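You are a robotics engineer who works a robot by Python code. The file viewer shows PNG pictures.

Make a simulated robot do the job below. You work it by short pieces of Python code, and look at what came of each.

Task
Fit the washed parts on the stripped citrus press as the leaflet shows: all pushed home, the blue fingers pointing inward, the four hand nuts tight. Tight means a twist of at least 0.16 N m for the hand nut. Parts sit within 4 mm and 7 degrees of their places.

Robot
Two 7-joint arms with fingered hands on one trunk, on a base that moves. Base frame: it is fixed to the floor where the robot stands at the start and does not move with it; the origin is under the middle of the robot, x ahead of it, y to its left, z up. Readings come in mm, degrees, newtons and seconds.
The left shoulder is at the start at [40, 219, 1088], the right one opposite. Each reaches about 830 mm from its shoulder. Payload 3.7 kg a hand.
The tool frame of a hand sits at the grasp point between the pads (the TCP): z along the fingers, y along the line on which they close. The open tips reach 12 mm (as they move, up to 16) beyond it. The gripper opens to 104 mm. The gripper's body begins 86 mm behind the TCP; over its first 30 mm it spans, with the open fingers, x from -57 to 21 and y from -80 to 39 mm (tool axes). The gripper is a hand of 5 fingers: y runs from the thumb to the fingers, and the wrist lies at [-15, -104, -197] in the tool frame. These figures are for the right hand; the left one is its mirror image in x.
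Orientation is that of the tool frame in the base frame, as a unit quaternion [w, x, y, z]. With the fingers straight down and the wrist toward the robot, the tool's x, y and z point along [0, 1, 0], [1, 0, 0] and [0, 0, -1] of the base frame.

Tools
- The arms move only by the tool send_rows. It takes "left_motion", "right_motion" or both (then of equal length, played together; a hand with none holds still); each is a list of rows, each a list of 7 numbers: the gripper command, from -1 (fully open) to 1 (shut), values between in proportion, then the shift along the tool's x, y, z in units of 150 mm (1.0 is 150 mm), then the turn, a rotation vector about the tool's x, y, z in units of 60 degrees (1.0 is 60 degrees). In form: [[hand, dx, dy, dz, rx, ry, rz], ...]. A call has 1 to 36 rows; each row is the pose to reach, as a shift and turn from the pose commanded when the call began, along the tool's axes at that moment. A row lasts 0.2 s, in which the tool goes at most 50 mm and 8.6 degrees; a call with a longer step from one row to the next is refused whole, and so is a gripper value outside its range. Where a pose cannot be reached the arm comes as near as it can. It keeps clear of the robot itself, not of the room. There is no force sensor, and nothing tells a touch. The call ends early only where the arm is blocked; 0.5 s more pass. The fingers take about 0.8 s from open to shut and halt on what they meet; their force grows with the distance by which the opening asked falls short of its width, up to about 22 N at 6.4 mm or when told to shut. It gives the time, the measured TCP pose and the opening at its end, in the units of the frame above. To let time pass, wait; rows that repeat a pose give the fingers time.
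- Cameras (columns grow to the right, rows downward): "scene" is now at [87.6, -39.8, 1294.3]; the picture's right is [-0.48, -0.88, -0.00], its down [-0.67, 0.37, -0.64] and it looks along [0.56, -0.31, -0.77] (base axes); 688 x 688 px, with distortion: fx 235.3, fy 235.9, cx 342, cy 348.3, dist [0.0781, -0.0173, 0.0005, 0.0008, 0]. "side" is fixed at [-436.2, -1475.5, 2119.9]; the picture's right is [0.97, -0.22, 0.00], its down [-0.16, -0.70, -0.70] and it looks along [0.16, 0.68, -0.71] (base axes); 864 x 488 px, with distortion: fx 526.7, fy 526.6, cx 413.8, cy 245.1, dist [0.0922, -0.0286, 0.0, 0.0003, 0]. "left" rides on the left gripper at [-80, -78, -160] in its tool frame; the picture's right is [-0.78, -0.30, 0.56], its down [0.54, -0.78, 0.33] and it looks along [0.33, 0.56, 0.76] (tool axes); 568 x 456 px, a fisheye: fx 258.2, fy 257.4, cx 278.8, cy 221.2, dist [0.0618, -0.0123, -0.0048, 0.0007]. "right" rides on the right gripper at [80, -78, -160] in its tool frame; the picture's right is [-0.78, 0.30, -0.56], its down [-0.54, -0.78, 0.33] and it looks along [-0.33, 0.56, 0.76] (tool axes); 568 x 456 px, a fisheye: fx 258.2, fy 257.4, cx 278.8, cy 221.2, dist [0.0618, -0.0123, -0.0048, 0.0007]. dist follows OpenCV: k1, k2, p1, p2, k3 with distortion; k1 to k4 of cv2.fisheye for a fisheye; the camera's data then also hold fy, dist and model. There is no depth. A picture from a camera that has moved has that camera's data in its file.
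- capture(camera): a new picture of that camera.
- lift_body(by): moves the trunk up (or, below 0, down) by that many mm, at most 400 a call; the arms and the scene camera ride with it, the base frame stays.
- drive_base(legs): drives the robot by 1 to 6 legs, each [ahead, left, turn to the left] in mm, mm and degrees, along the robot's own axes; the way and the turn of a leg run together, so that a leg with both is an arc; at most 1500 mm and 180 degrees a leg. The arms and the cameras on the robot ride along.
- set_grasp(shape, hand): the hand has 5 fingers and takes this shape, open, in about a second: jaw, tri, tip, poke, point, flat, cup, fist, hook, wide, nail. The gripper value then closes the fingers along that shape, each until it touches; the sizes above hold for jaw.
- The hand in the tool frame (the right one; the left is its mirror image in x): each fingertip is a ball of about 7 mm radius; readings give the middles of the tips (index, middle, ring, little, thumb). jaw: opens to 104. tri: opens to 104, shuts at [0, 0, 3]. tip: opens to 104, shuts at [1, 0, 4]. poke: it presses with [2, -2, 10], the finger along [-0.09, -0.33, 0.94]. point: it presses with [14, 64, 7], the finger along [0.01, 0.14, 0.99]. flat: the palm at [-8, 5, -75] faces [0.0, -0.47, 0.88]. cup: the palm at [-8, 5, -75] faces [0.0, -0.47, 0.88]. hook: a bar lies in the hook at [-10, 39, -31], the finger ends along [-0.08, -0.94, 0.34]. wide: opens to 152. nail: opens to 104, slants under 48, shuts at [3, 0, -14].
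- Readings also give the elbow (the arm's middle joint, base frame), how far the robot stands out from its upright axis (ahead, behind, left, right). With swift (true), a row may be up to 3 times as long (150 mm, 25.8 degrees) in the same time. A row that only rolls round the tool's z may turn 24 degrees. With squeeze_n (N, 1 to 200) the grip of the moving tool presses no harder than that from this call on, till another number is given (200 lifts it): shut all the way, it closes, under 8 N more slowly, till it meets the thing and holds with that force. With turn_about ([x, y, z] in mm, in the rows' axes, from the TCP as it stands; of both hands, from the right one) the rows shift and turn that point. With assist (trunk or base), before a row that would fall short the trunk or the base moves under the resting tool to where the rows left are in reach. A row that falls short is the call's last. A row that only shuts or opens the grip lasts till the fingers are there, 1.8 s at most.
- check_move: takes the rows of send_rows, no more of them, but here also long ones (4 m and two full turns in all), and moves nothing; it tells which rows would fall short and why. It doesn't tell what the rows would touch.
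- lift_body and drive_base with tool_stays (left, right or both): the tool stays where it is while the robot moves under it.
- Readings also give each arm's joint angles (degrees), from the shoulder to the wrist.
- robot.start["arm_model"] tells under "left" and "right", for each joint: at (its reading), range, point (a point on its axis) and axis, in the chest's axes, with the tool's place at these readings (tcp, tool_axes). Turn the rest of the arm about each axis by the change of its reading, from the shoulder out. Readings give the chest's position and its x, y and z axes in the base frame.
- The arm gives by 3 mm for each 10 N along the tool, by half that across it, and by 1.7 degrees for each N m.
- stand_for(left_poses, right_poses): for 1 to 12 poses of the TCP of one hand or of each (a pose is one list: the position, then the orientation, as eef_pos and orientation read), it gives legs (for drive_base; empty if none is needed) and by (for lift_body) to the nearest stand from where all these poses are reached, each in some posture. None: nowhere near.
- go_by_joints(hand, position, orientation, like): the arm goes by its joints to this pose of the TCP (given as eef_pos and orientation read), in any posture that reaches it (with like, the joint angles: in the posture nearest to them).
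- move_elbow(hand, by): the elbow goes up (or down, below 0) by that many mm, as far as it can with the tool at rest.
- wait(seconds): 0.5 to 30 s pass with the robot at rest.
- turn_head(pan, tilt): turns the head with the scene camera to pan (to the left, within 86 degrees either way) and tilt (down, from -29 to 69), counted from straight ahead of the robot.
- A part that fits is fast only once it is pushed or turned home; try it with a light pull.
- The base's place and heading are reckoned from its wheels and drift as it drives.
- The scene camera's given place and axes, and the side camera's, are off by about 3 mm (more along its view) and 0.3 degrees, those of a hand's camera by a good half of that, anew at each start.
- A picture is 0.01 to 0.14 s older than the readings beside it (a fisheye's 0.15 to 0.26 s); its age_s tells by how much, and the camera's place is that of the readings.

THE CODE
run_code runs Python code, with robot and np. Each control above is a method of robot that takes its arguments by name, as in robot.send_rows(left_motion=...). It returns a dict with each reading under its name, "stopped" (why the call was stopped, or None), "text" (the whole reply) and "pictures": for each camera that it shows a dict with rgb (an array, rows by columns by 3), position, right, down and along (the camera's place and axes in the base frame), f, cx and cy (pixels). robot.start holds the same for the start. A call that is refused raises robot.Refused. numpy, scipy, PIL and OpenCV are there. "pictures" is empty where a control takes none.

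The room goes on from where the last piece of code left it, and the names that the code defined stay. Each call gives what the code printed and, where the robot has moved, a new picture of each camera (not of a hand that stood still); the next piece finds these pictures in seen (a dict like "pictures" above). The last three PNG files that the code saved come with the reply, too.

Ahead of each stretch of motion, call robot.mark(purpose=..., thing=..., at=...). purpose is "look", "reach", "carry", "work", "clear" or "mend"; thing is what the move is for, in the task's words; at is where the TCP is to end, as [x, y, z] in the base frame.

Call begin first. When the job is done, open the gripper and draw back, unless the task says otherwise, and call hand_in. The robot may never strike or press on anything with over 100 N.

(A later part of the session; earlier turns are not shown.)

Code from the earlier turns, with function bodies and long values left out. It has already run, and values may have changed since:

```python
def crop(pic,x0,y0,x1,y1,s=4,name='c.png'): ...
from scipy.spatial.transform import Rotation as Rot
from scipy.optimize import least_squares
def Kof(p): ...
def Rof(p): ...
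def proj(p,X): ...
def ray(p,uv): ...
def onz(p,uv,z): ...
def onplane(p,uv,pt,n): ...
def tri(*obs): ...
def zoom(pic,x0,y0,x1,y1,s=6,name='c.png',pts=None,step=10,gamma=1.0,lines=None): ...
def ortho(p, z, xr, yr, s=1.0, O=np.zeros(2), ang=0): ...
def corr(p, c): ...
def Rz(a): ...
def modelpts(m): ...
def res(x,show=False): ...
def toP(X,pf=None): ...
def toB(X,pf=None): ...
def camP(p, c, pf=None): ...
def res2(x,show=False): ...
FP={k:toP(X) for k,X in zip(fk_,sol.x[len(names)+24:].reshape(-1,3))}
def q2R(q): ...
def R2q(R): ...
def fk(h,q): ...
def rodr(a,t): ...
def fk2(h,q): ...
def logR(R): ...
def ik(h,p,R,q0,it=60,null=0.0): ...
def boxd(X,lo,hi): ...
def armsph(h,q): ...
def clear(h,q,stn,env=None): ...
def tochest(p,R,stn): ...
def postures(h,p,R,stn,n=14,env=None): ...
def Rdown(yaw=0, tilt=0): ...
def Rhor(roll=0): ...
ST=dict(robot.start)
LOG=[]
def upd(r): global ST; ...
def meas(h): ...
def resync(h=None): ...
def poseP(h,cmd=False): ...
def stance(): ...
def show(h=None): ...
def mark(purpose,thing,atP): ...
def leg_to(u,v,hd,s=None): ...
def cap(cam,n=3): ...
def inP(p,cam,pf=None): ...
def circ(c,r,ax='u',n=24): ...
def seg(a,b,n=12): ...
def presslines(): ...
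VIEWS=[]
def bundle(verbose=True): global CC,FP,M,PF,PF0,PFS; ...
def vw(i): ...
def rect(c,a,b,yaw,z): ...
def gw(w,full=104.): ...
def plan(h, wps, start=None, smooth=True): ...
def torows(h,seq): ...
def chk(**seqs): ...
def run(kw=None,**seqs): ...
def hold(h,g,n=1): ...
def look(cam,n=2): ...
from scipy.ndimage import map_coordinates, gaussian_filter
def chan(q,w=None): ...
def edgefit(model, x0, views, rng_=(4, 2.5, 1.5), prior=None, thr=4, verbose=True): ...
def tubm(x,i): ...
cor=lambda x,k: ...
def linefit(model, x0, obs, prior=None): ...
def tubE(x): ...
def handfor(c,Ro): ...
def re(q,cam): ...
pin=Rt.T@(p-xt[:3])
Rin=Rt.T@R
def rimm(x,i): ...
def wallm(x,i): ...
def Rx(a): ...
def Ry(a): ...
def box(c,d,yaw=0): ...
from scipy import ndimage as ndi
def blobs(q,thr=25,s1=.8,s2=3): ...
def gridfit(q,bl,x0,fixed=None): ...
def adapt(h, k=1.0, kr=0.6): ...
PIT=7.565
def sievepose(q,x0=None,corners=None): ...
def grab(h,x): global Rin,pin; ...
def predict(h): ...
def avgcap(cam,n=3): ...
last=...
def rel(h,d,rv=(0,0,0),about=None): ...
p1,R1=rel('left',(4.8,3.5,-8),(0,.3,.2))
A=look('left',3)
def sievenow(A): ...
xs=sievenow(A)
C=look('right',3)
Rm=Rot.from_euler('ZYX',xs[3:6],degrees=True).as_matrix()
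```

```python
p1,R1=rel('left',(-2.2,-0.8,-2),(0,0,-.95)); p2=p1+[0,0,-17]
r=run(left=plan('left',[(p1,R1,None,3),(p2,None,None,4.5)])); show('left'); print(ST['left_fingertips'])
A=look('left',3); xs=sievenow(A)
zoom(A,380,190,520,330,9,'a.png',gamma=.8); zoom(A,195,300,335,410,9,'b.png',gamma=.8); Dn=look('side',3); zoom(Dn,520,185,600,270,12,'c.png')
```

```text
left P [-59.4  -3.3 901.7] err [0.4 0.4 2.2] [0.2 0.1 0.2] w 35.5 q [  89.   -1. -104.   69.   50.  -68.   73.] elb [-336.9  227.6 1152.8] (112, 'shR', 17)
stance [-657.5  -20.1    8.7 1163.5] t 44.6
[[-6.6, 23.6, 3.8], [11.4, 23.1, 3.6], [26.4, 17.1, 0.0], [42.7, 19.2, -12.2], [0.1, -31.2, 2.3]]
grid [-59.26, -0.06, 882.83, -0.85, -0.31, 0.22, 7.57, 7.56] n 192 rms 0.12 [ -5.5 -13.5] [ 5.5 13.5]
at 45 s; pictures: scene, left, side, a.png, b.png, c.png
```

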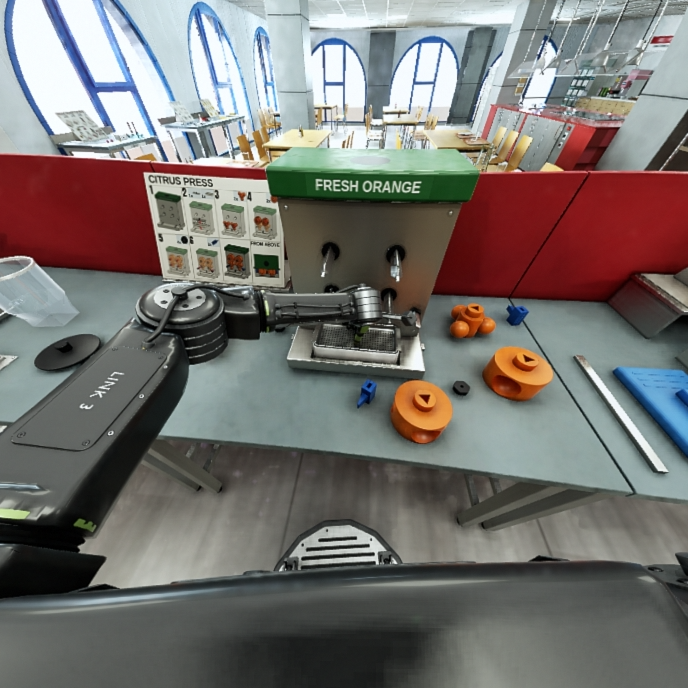

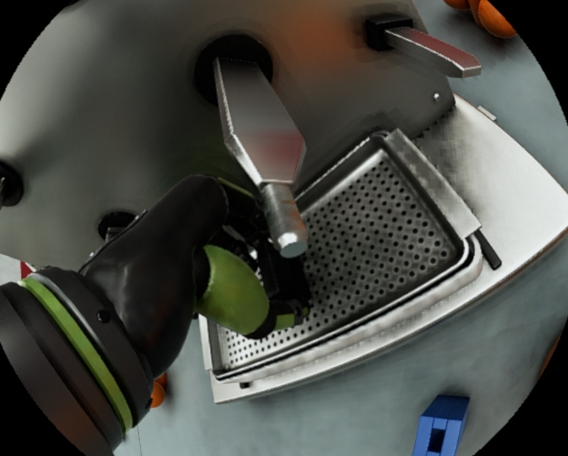

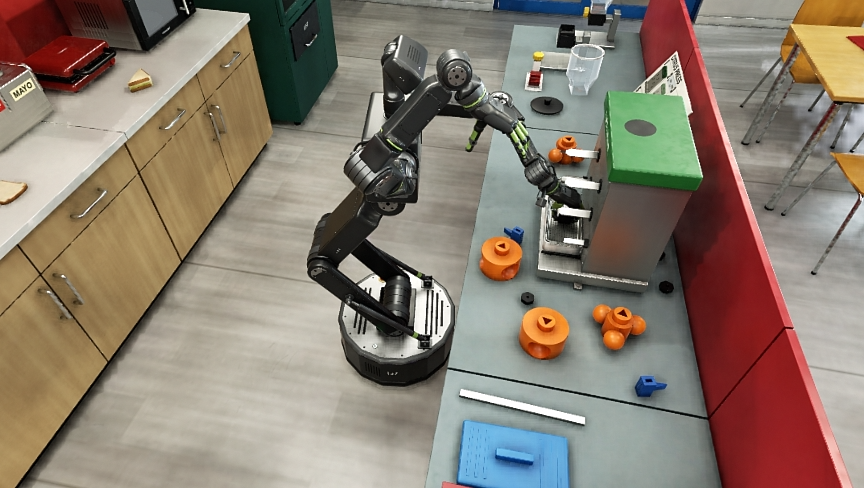

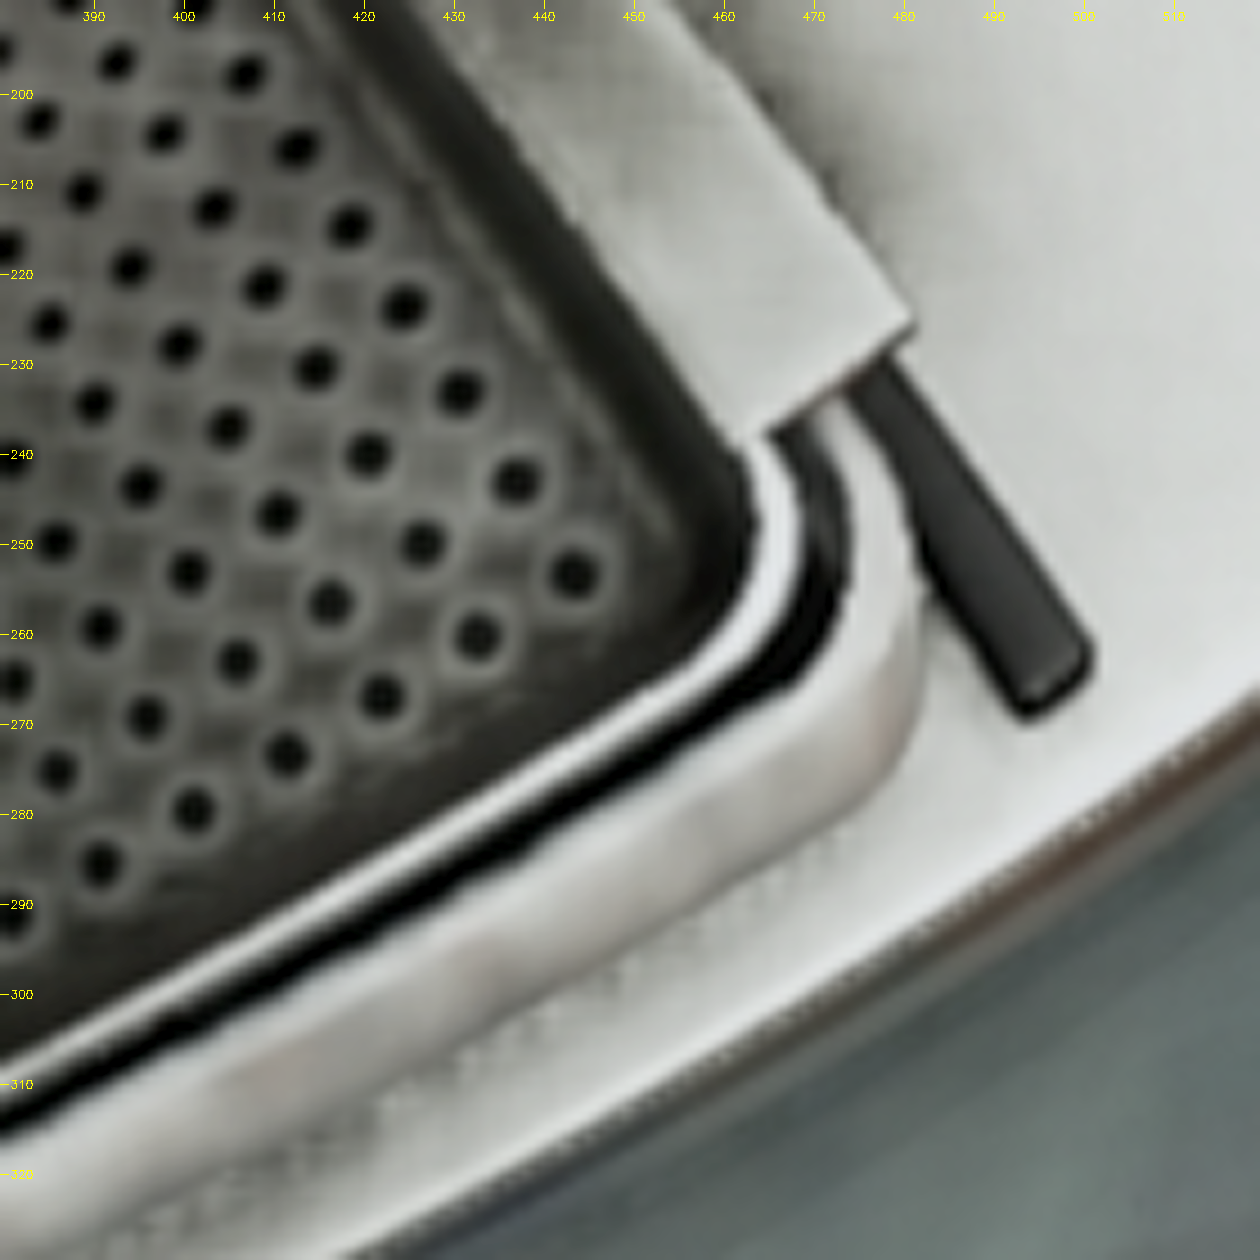

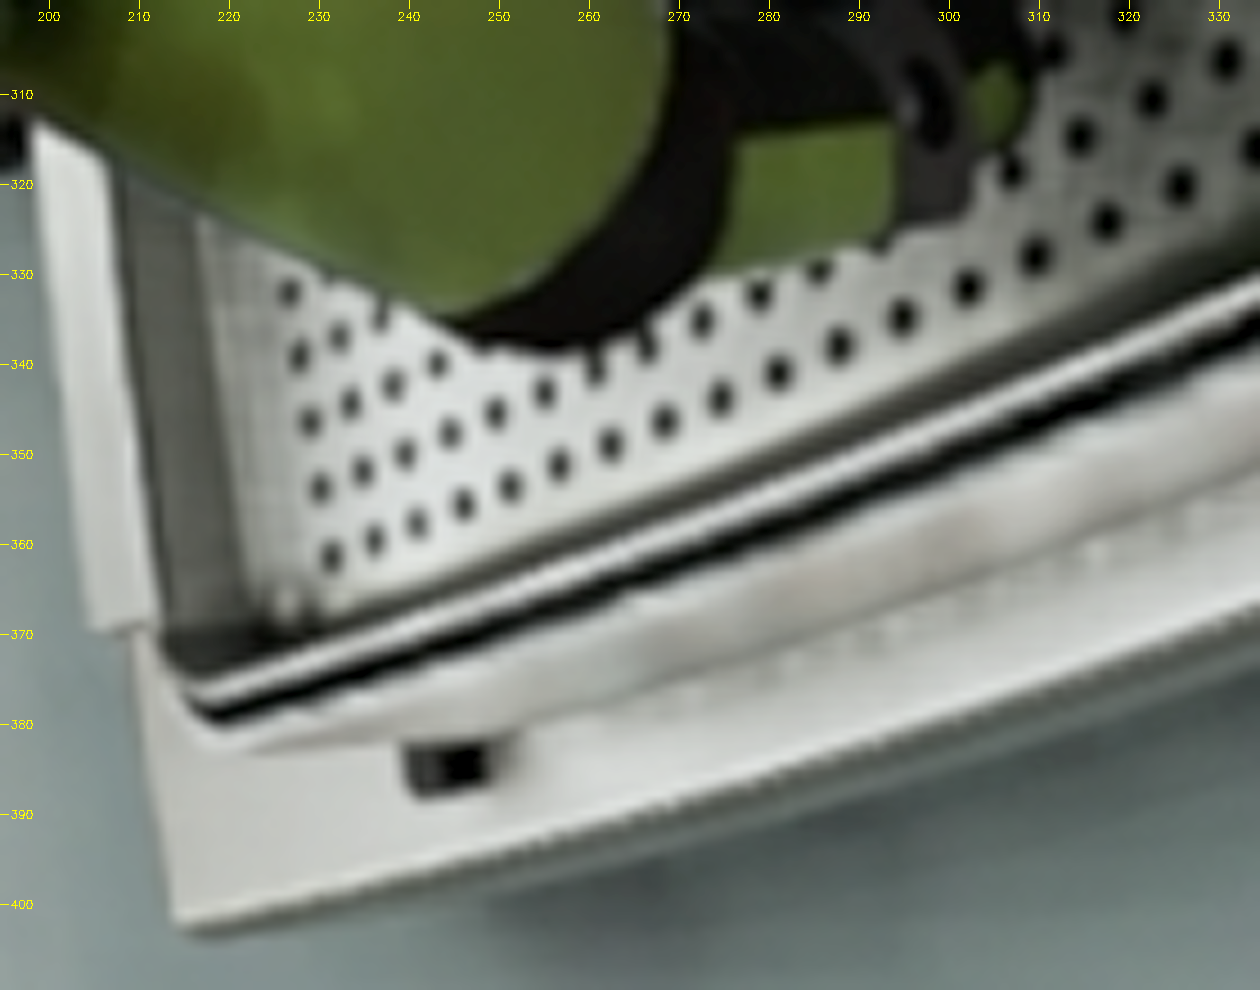

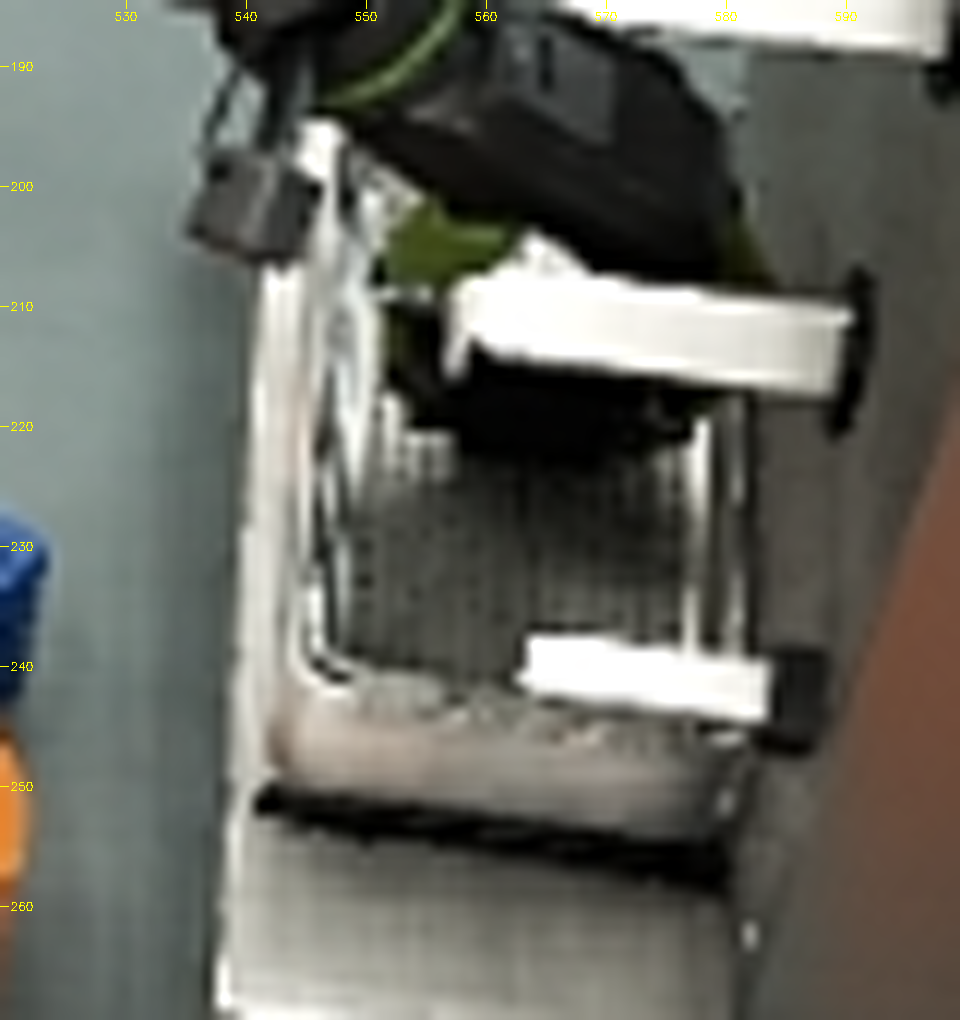

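```python
p,R=poseP('left',True)
mark('clear','sieve',(-200,0,940))
r=run(left=hold('left',gw(56))); 
s=plan('left',[(p+[-2,0,31],None,None,14),(p+[-130,0,40],None,None,35)])
r=run(left=s); show('left')
A=look('left',3); zoom(A,200,60,520,330,4,'a.png',gamma=.8); Ativ=A
```

```text
left P [-190.    -2.2  939.4] err [-0.3  1.4 -0.1] [ 0.1 -0.1  0.1] w 56.6 q [  95.    7. -102.  104.   49.  -86.   92.] elb [-347.9  271.  1192.3] (126, 'shR', 125)
stance [-658.2  -19.4    8.7 1167.7] t 48.0
at 48 s; pictures: scene, left, side, a.png
```

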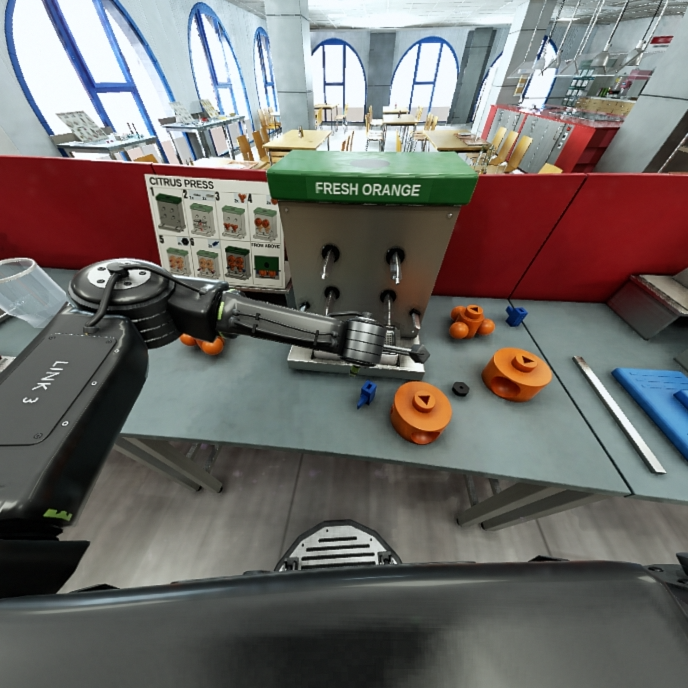

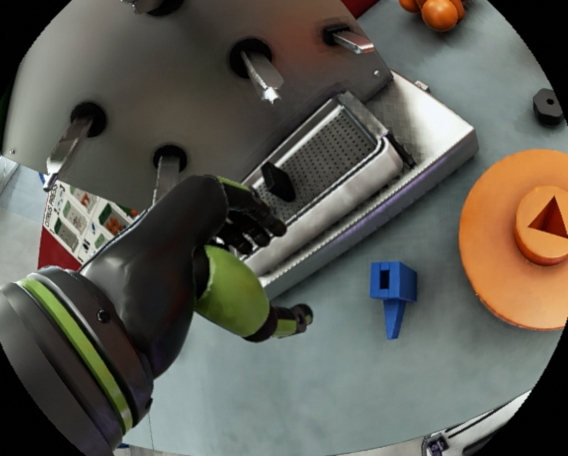

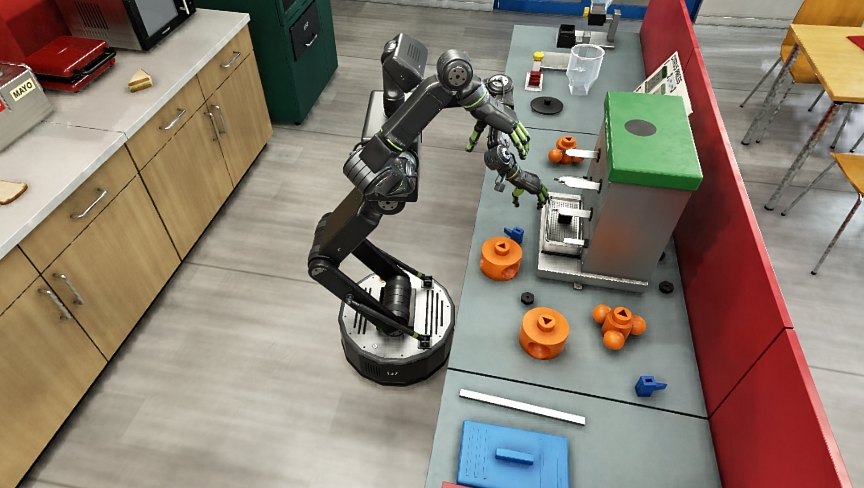

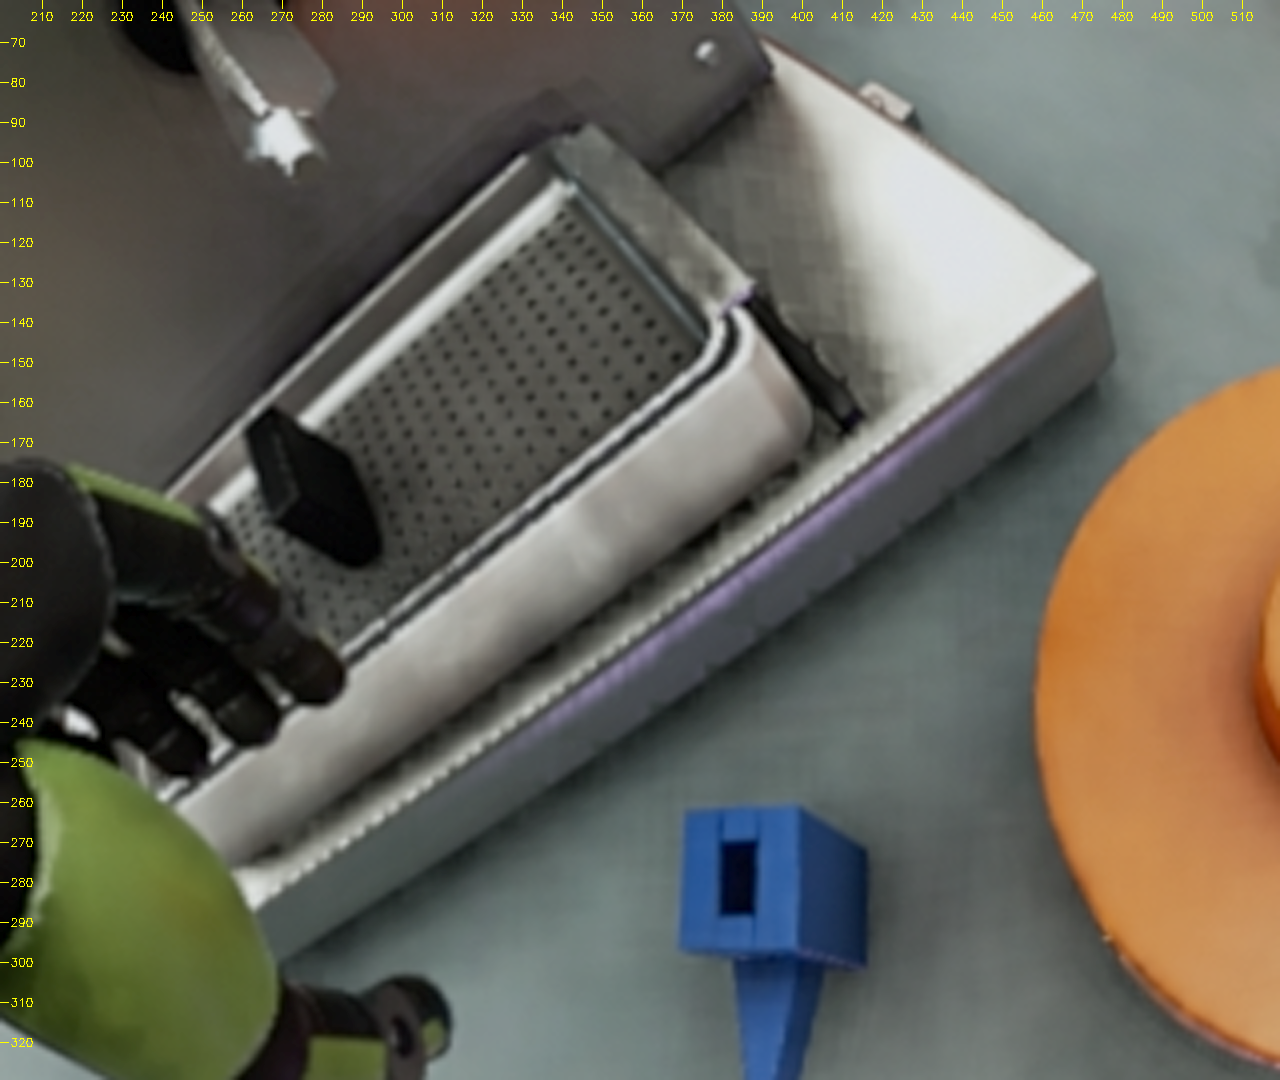

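```python
rc=FP['rL'].copy(); psi=15.
mark('reach','left ball rotor',(rc[0],rc[1],893))
Rg=Rdown(psi); off=Rg@np.array([-2.5,0,0])
s=plan('left',[((-215,140,950),None,None,45),(rc+off+[-25,-50,62],Rg,gw(72),45),(rc+off+[0,0,40],None,None,30)])
r=run(left=s); show('left')
A=look('left',3)
def rotorlines(c,Rm=np.eye(3),rb=22,rB=30,hb=17,L=99):
    T=lambda P:P@Rm.T+c
    return [T(circ((0,0,0),rb,'z')),T(circ((0,0,-hb),rb,'z')),T(circ((0,0,-hb),rB,'z')),T(circ((0,0,-L),rB,'z'))]
zoom(A,220,170,420,370,6,'a.png',lines=rotorlines(rc)); zoom(A,220,170,420,370,6,'b.png'); zoom(A,20,0,260,200,5,'c.png')
```

```text
left P [-50.9 481.  938.5] err [0.8 2.1 0.5] [ 0.1 -0.  -0.2] w 71.2 q [  92.   45. -100.   54.   84.  -48.   20.] elb [-447.8  448.8 1170.9] (182, 'body', 199)
stance [-657.3  -17.6    8.7 1164.6] t 51.7
at 52 s; pictures: scene, left, side, a.png, b.png, c.png
```

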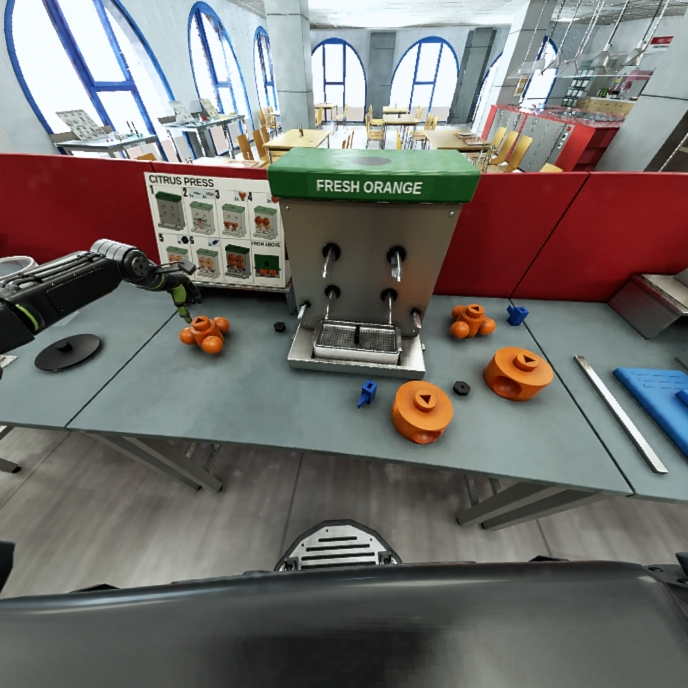

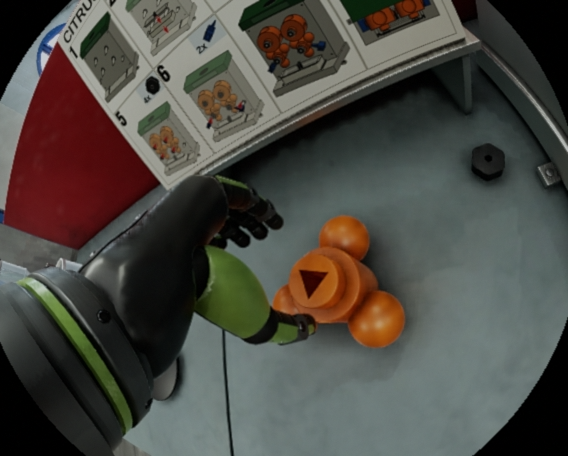

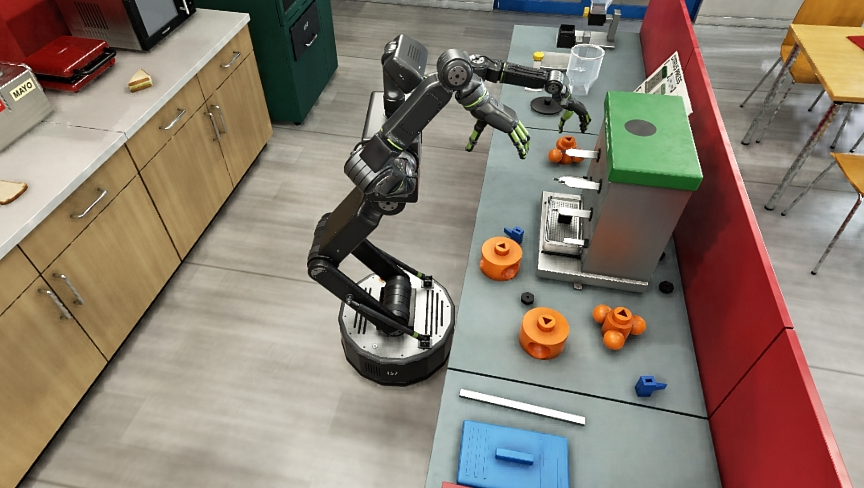

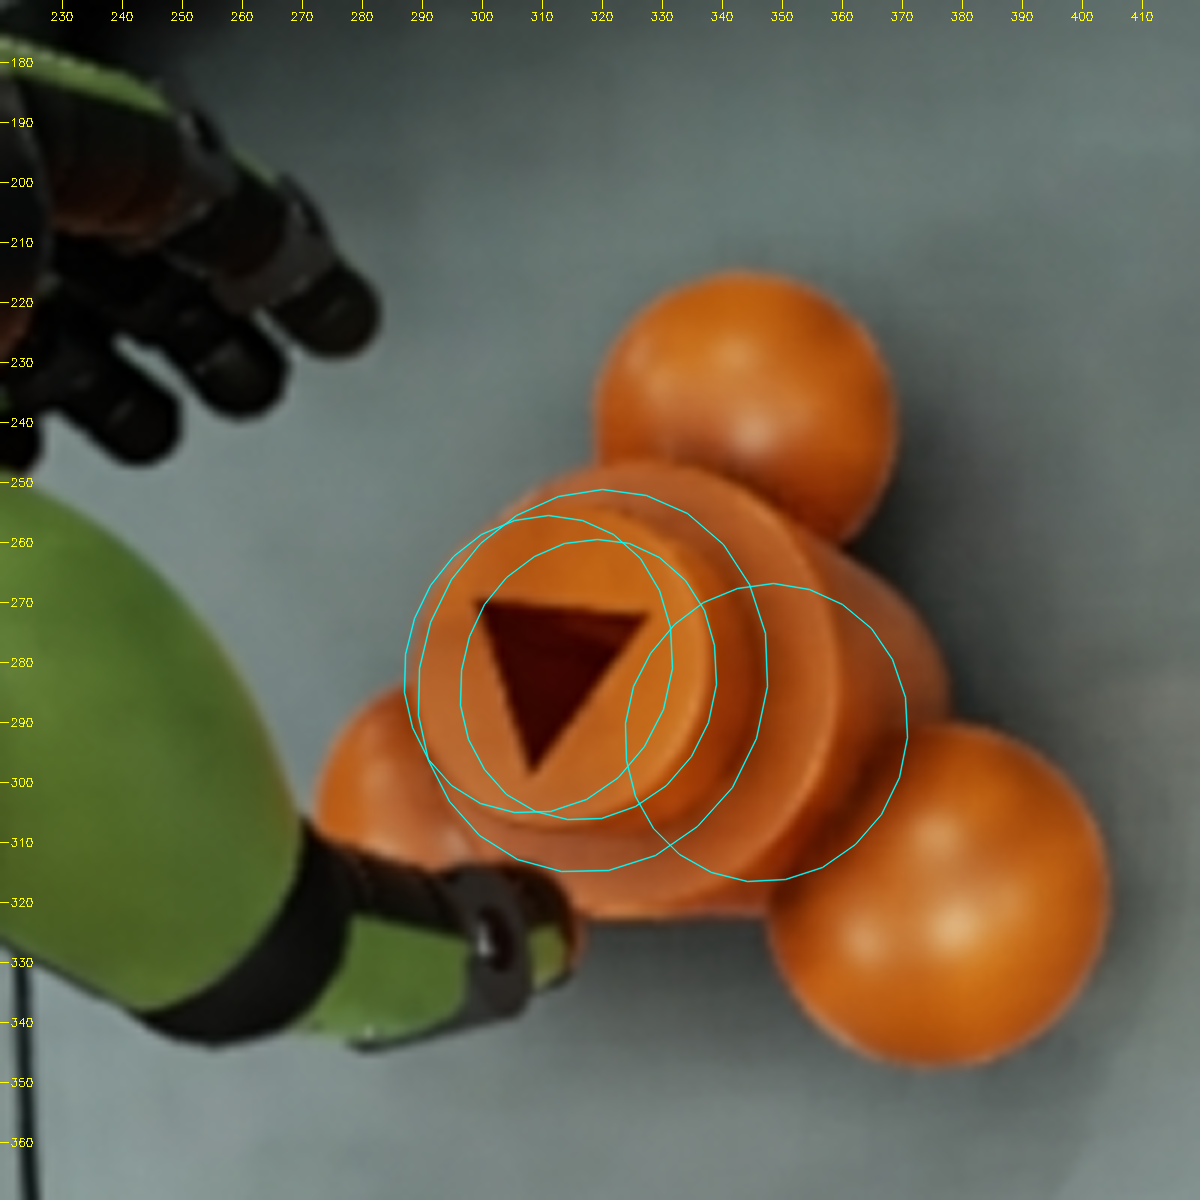

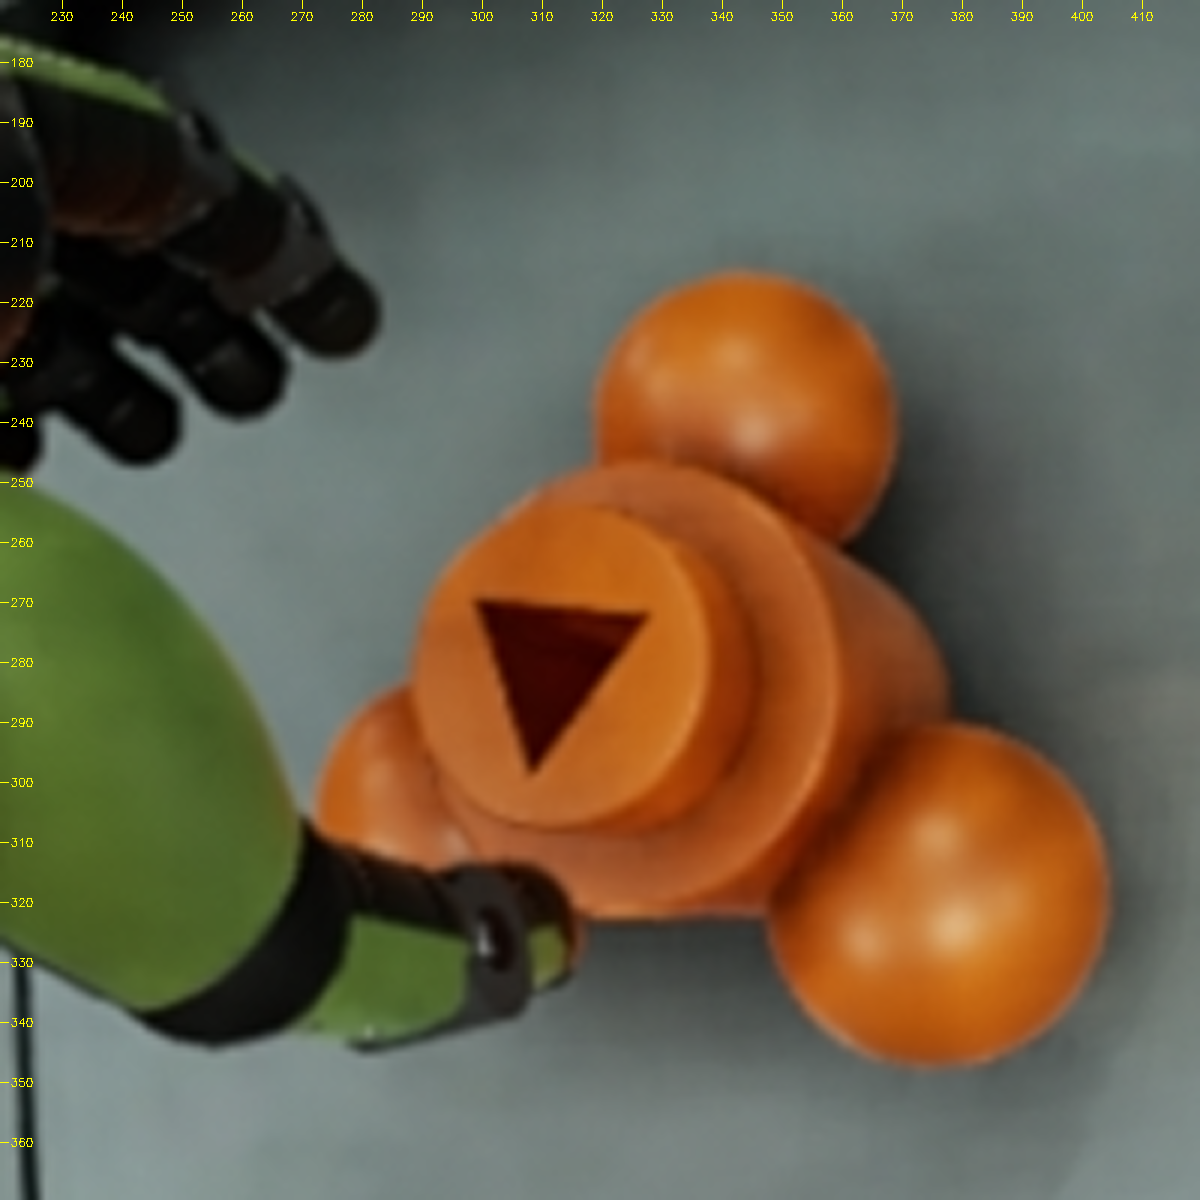

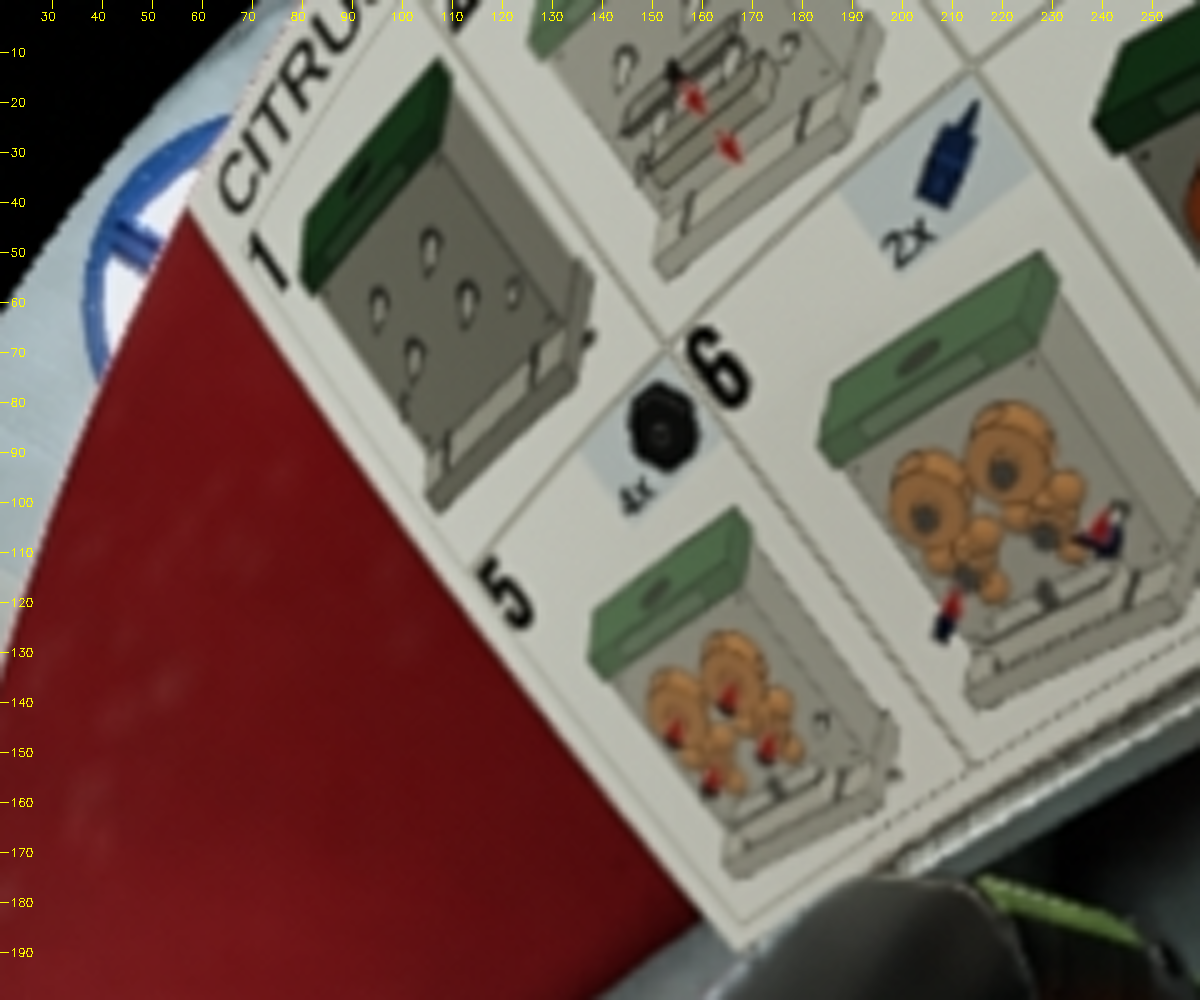

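```python
def poseR(x): return Rot.from_euler('ZYX',x[3:6],degrees=True).as_matrix()
def occluded(P,c,cyls,sph,eps=.7):
    # P, c in the part's frame; cyls: (r,z0,z1); sph: (centre,r)
    t=np.linspace(.002,.5,160)[None,:,None]; X=P[:,None]+(c-P)[:,None]*t; o=np.zeros(len(P),bool); rr=np.hypot(X[...,0],X[...,1])
    for r,z0,z1 in cyls: o|=((rr<r-eps)&(X[...,2]>z0+eps)&(X[...,2]<z1-eps)).any(1)
    for s_,r in sph: o|=(np.linalg.norm(X-s_,axis=2)<r-eps).any(1)
    return o
def silsph(c,cen,r,n=40):
    d=c-cen; Dd=np.linalg.norm(d); d=d/Dd; e1=np.cross(d,[0,0,1.]); e1/=np.linalg.norm(e1); e2=np.cross(d,e1); t=np.linspace(0,2*np.pi,n,endpoint=False)[:,None]
    return cen+d*r*r/Dd+r*np.sqrt(1-(r/Dd)**2)*(np.cos(t)*e1+np.sin(t)*e2)
def silcyl(c,r,z0,z1,n=8):
    a=np.arctan2(c[1],c[0]); b=np.arccos(min(1,r/np.hypot(c[0],c[1]))); return [seg((r*np.cos(a+s*b),r*np.sin(a+s*b),z0),(r*np.cos(a+s*b),r*np.sin(a+s*b),z1),n) for s in(1,-1)]
def rotor_local(d,c):
    rb,hb,rB,L,db,zb,rs_,rt=d; an=np.radians([0,120,240,360]); V=np.stack([rt*np.cos(an),rt*np.sin(an),0*an],1)
    cur=[seg(V[i]+.2*(V[i+1]-V[i]),V[i]+.8*(V[i+1]-V[i]),7) for i in range(3)]+[circ((0,0,0),rb,'z',36)[:-1],circ((0,0,-hb),rB,'z',48)[:-1],circ((0,0,-L),rB,'z',48)[:-1]]+silcyl(c,rB,-L+3,-hb-3,12)
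    sph=[(np.array([-db*np.cos(a),-db*np.sin(a),-zb]),rs_) for a in an[:3]]
    return cur+[silsph(c,s_,r) for s_,r in sph],[(rb,-hb-1,0),(rB,-L,-hb)],sph
def drum_local(d,c):
    rb,hb,rB,L,rt=d; an=np.radians([0,120,240,360]); V=np.stack([rt*np.cos(an),rt*np.sin(an),0*an],1)
    cur=[seg(V[i]+.2*(V[i+1]-V[i]),V[i]+.8*(V[i+1]-V[i]),7) for i in range(3)]+[circ((0,0,0),rb,'z',36)[:-1],circ((0,0,-hb),rB,'z',72)[:-1],circ((0,0,-L),rB,'z',72)[:-1]]+silcyl(c,rB,-L+3,-hb-3,12)
    return cur,[(rb,-hb-1,0),(rB,-L,-hb)],[]
def orange(q):
    im=q['rgb'].astype(float); return (im[...,0]>1.25*im[...,1])&(im[...,0]>1.7*im[...,2])&(im[...,0]>45)
def partfit(local,R0,c0,d0,views,pp=(9,9,9,9,9,9),pd=None,rng_=(5,3,1.5,1.5),mask=orange,thr=5,draw=None,w=(1,-.3,-.3)):
    # pose: centre of the hub's face and rotation (z out of the hub, x toward a bore vertex)
    d0=np.array(d0,float); x=np.zeros(6+len(d0)); sg=np.concatenate([pp,np.full(len(d0),1e-3) if pd is None else pd])
    ims=[gaussian_filter(chan(q,w),.5) for q in views]; mk=[ndi.binary_dilation(mask(q),iterations=1) for q in views]
    def geo(x,q):
        Rm=R0@Rot.from_rotvec(np.radians(x[3:6])).as_matrix(); c=np.array(c0)+x[:3]; cl=Rm.T@(q['position']-c); cur,cy,sp=local(d0+x[6:],cl); return Rm,c,cl,cur,cy,sp
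    for rg in rng_:
        T=[]
        for q,im,m in zip(views,ims,mk):
            Rm,c,cl,cur,cy,sp=geo(x,q); uvs=[proj(q,P@Rm.T+c) for P in cur]; uv=np.concatenate(uvs); t=np.concatenate([np.gradient(a,axis=0) for a in uvs]); t/=np.linalg.norm(t,axis=1)[:,None]+1e-9; n=np.stack([-t[:,1],t[:,0]],1)
            vis=~occluded(np.concatenate(cur),cl,cy,sp); ss=np.arange(-rg-.5,rg+.51,.25); X=uv[:,None]+n[:,None]*ss[None,:,None]
            v=map_coordinates(im,[X[...,1],X[...,0]],order=3,mode='nearest'); g=np.abs(v[:,4:]-v[:,:-4]); gw_=g*np.exp(-.5*(ss[2:-2]/(rg*1.1))**2); k=gw_.argmax(1); ar=np.arange(len(k)); kk=np.clip(k,1,g.shape[1]-2)
            a,b,c_=g[ar,kk-1],g[ar,kk],g[ar,kk+1]; tg=uv+n*(ss[kk+2]+.25*np.clip(.5*(a-c_)/np.minimum(a-2*b+c_,-1e-6),-1,1))[:,None]
            ok=vis&(b>thr)&(k==kk)&(map_coordinates(m.astype(float),[tg[:,1],tg[:,0]],order=1)>.5); T.append((ok,tg,n))
        def rs(x):
            r=[]
            for q,(ok,tg,n) in zip(views,T):
                Rm,c,cl,cur,_,_=geo(x,q); r.append(((proj(q,np.concatenate(cur)[ok]@Rm.T+c)-tg[ok])*n[ok]).sum(1)/.4)
            return np.concatenate(r+[x/sg])
        x=least_squares(rs,x,loss='cauchy',x_scale=np.minimum(sg,1)).x
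    Rm,c,cl,cur,cy,sp=geo(x,views[0]); r=rs(x)[:-len(x)]
    print('part c',c,'axis',np.round(Rm[:,2],3).tolist(),'x',np.round(Rm[:,0],3).tolist(),'dims',d0+x[6:],'n',len(r),'med',round(float(np.median(np.abs(r))*.4),2))
    if draw:
        P=np.concatenate(cur)[T[0][0]]@Rm.T+c; uv=proj(views[0],P); lo=uv.min(0)-25; hi=uv.max(0)+25; zoom(views[0],lo[0],lo[1],hi[0],hi[1],min(8,int(1100/(hi-lo).max())),draw,pts=P)
    return c,Rm,d0+x[6:]
print([onz(A,uv,898) for uv in[(298.3,269.5),(328.3,271.7),(308.3,299.3)]])
B=look('scene',3)
c,Rm,DR=partfit(rotor_local,Rz(40.7),[-53.5,478.7,898],[23.5,18,35,99,54,62,27,16],[A,vw(0),vw(2),vw(1),B],pp=(5,5,5,.01,.01,9),pd=[2,3,3,3,4,4,3,2],draw='a.png')
zoom(A,220,0,480,120,5.5,'c.png')
```

```text
[array([-40.8, 489.8, 898. ]), array([-49.6, 461.6, 898. ]), array([-69.2, 483.5, 898. ])]
part c [-53.5 478.5 899.5] axis [-0.0, -0.0, 1.0] x [0.75, 0.661, 0.0] dims [23.2 22.7 36.5 90.5 52.4 60.1 27.7 16.8] n 978 med 0.38
at 52 s; pictures: a.png, c.png
```

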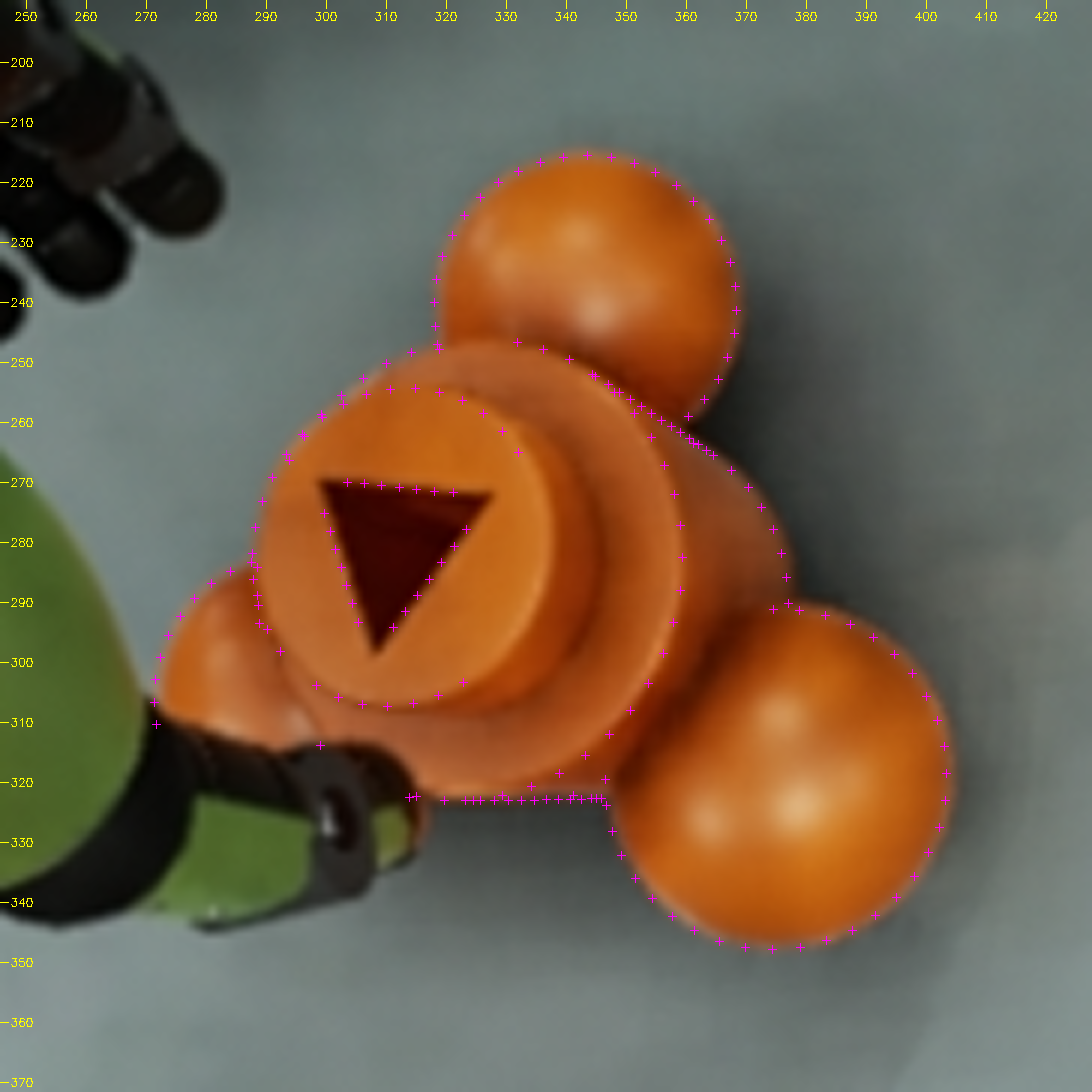

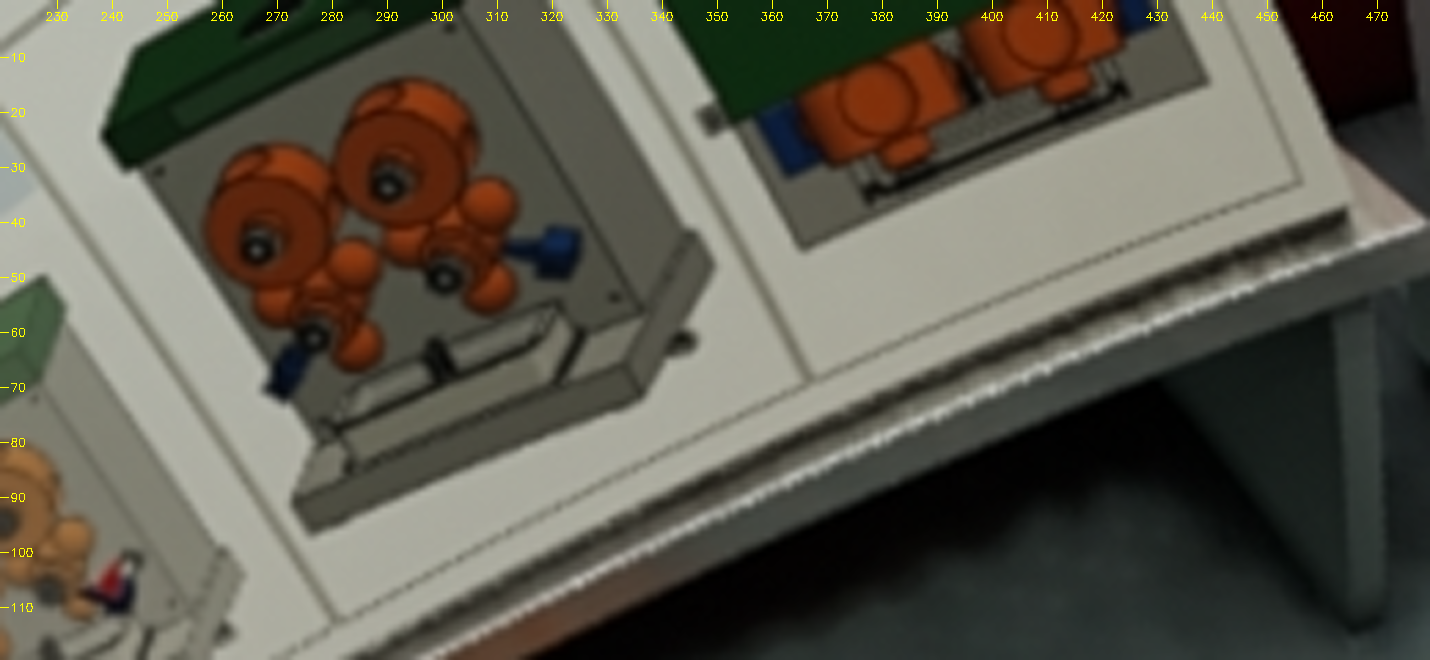

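```python
def orth(Mx): U,_,Vt=np.linalg.svd(Mx); return U@Vt
MT={'left':(np.array([-80,-78,-160.]),orth(np.array([[-0.7755,0.536,0.3337],[-0.2962,-0.7757,0.5572],[0.5578,0.3333,0.760]])))}
Fx=np.diag([-1,1,1.]); MT['right']=(Fx@MT['left'][0],Fx@MT['left'][1]@Fx)
def impl(h,q):
    c=camP(q['raw'],np.zeros(6)); R=Rof(c)@MT[h][1].T; return c['position']-orth(R)@MT[h][0],orth(R)
def aim(h,q,p,R):
    pi_,Ri=impl(h,q); pc,Rc=poseP(h,True); return pc+np.array(p)-pi_,R@Ri.T@Rc
print(np.round(MT['right'][1],3).tolist(),impl('left',A)[0],poseP('left',True)[0],poseP('left')[0])
DR[3]=99.
gp,Rg=aim('left',A,c+Rdown(psi)@np.array([-2.5,0,10.]),Rdown(psi)); print(gp)
r=run(left=plan('left',[(gp+[0,0,22],Rg,gw(66),25),(gp,None,None,12)]))
r=run({'squeeze_n':22},left=hold('left',1.0)); show('left'); print(ST['left_fingertips'])
mark('carry','left ball rotor',(-92,78,999))
r=run(left=plan('left',[(gp+[0,0,30],None,None,12)])); show('left'); print(ST['left_fingertips'])
A=look('left',2); pi_,Ri=impl('left',A)
c1,R1,_=partfit(rotor_local,Rm,pi_+Ri@np.array([2.5,-2,-10]),DR,[A],draw='a.png')
def grab2(h,q,c,Rm):
    global pin,Rin
    p,R=impl(h,q); pin=Rm.T@(p-c); Rin=Rm.T@R; print('part in tool',R.T@(c-p),'axis',np.round(R.T@Rm[:,2],3).tolist())
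grab2('left',A,c1,R1)
```

```text
[[-0.775, -0.536, -0.334], [0.296, -0.776, 0.557], [-0.558, 0.333, 0.76]] [-50.2 479.9 937.5] [-51.7 478.8 938. ] [-50.9 481.  938.5]
[-54.3 475.  890. ]
left P [-54.2 476.8 890.1] err [0.1 1.8 0.1] [0.2 0.1 0.1] w 43.2 q [  87.   44. -102.   54.   83.  -42.   23.] elb [-448.3  443.2 1149.1] (183, 'body', 195)
stance [-656.3  -17.6    8.7 1165.3] t 54.2
[[-6.6, 27.9, 3.6], [11.7, 26.5, 4.2], [27.6, 22.2, -0.5], [41.9, 25.2, -12.1], [-0.1, -33.2, 2.5]]
left P [-54.5 474.7 919.8] err [-0.2 -0.3 -0.2] [0.2 0.1 0.1] w 35.8 q [  90.   45. -101.   56.   82.  -46.   23.] elb [-451.7  450.7 1164.2] (183, 'body', 195)
stance [-656.9  -17.7    8.7 1166.1] t 55.9
[[-7.4, 27.7, 3.7], [11.7, 26.5, 4.2], [28.6, 20.4, 0.7], [42.1, 22.5, -11.9], [-0.4, -28.0, 3.4]]
part c [-53.3 477.2 928.1] axis [0.015, 0.002, 1.0] x [0.742, 0.67, -0.013] dims [23.2 22.7 36.5 99.  52.4 60.1 27.7 16.8] n 154 med 0.31
part in tool [ 1.8  1.7 -9.8] axis [-0.0, 0.014, -1.0]
at 56 s; pictures: scene, left, side, a.png
```

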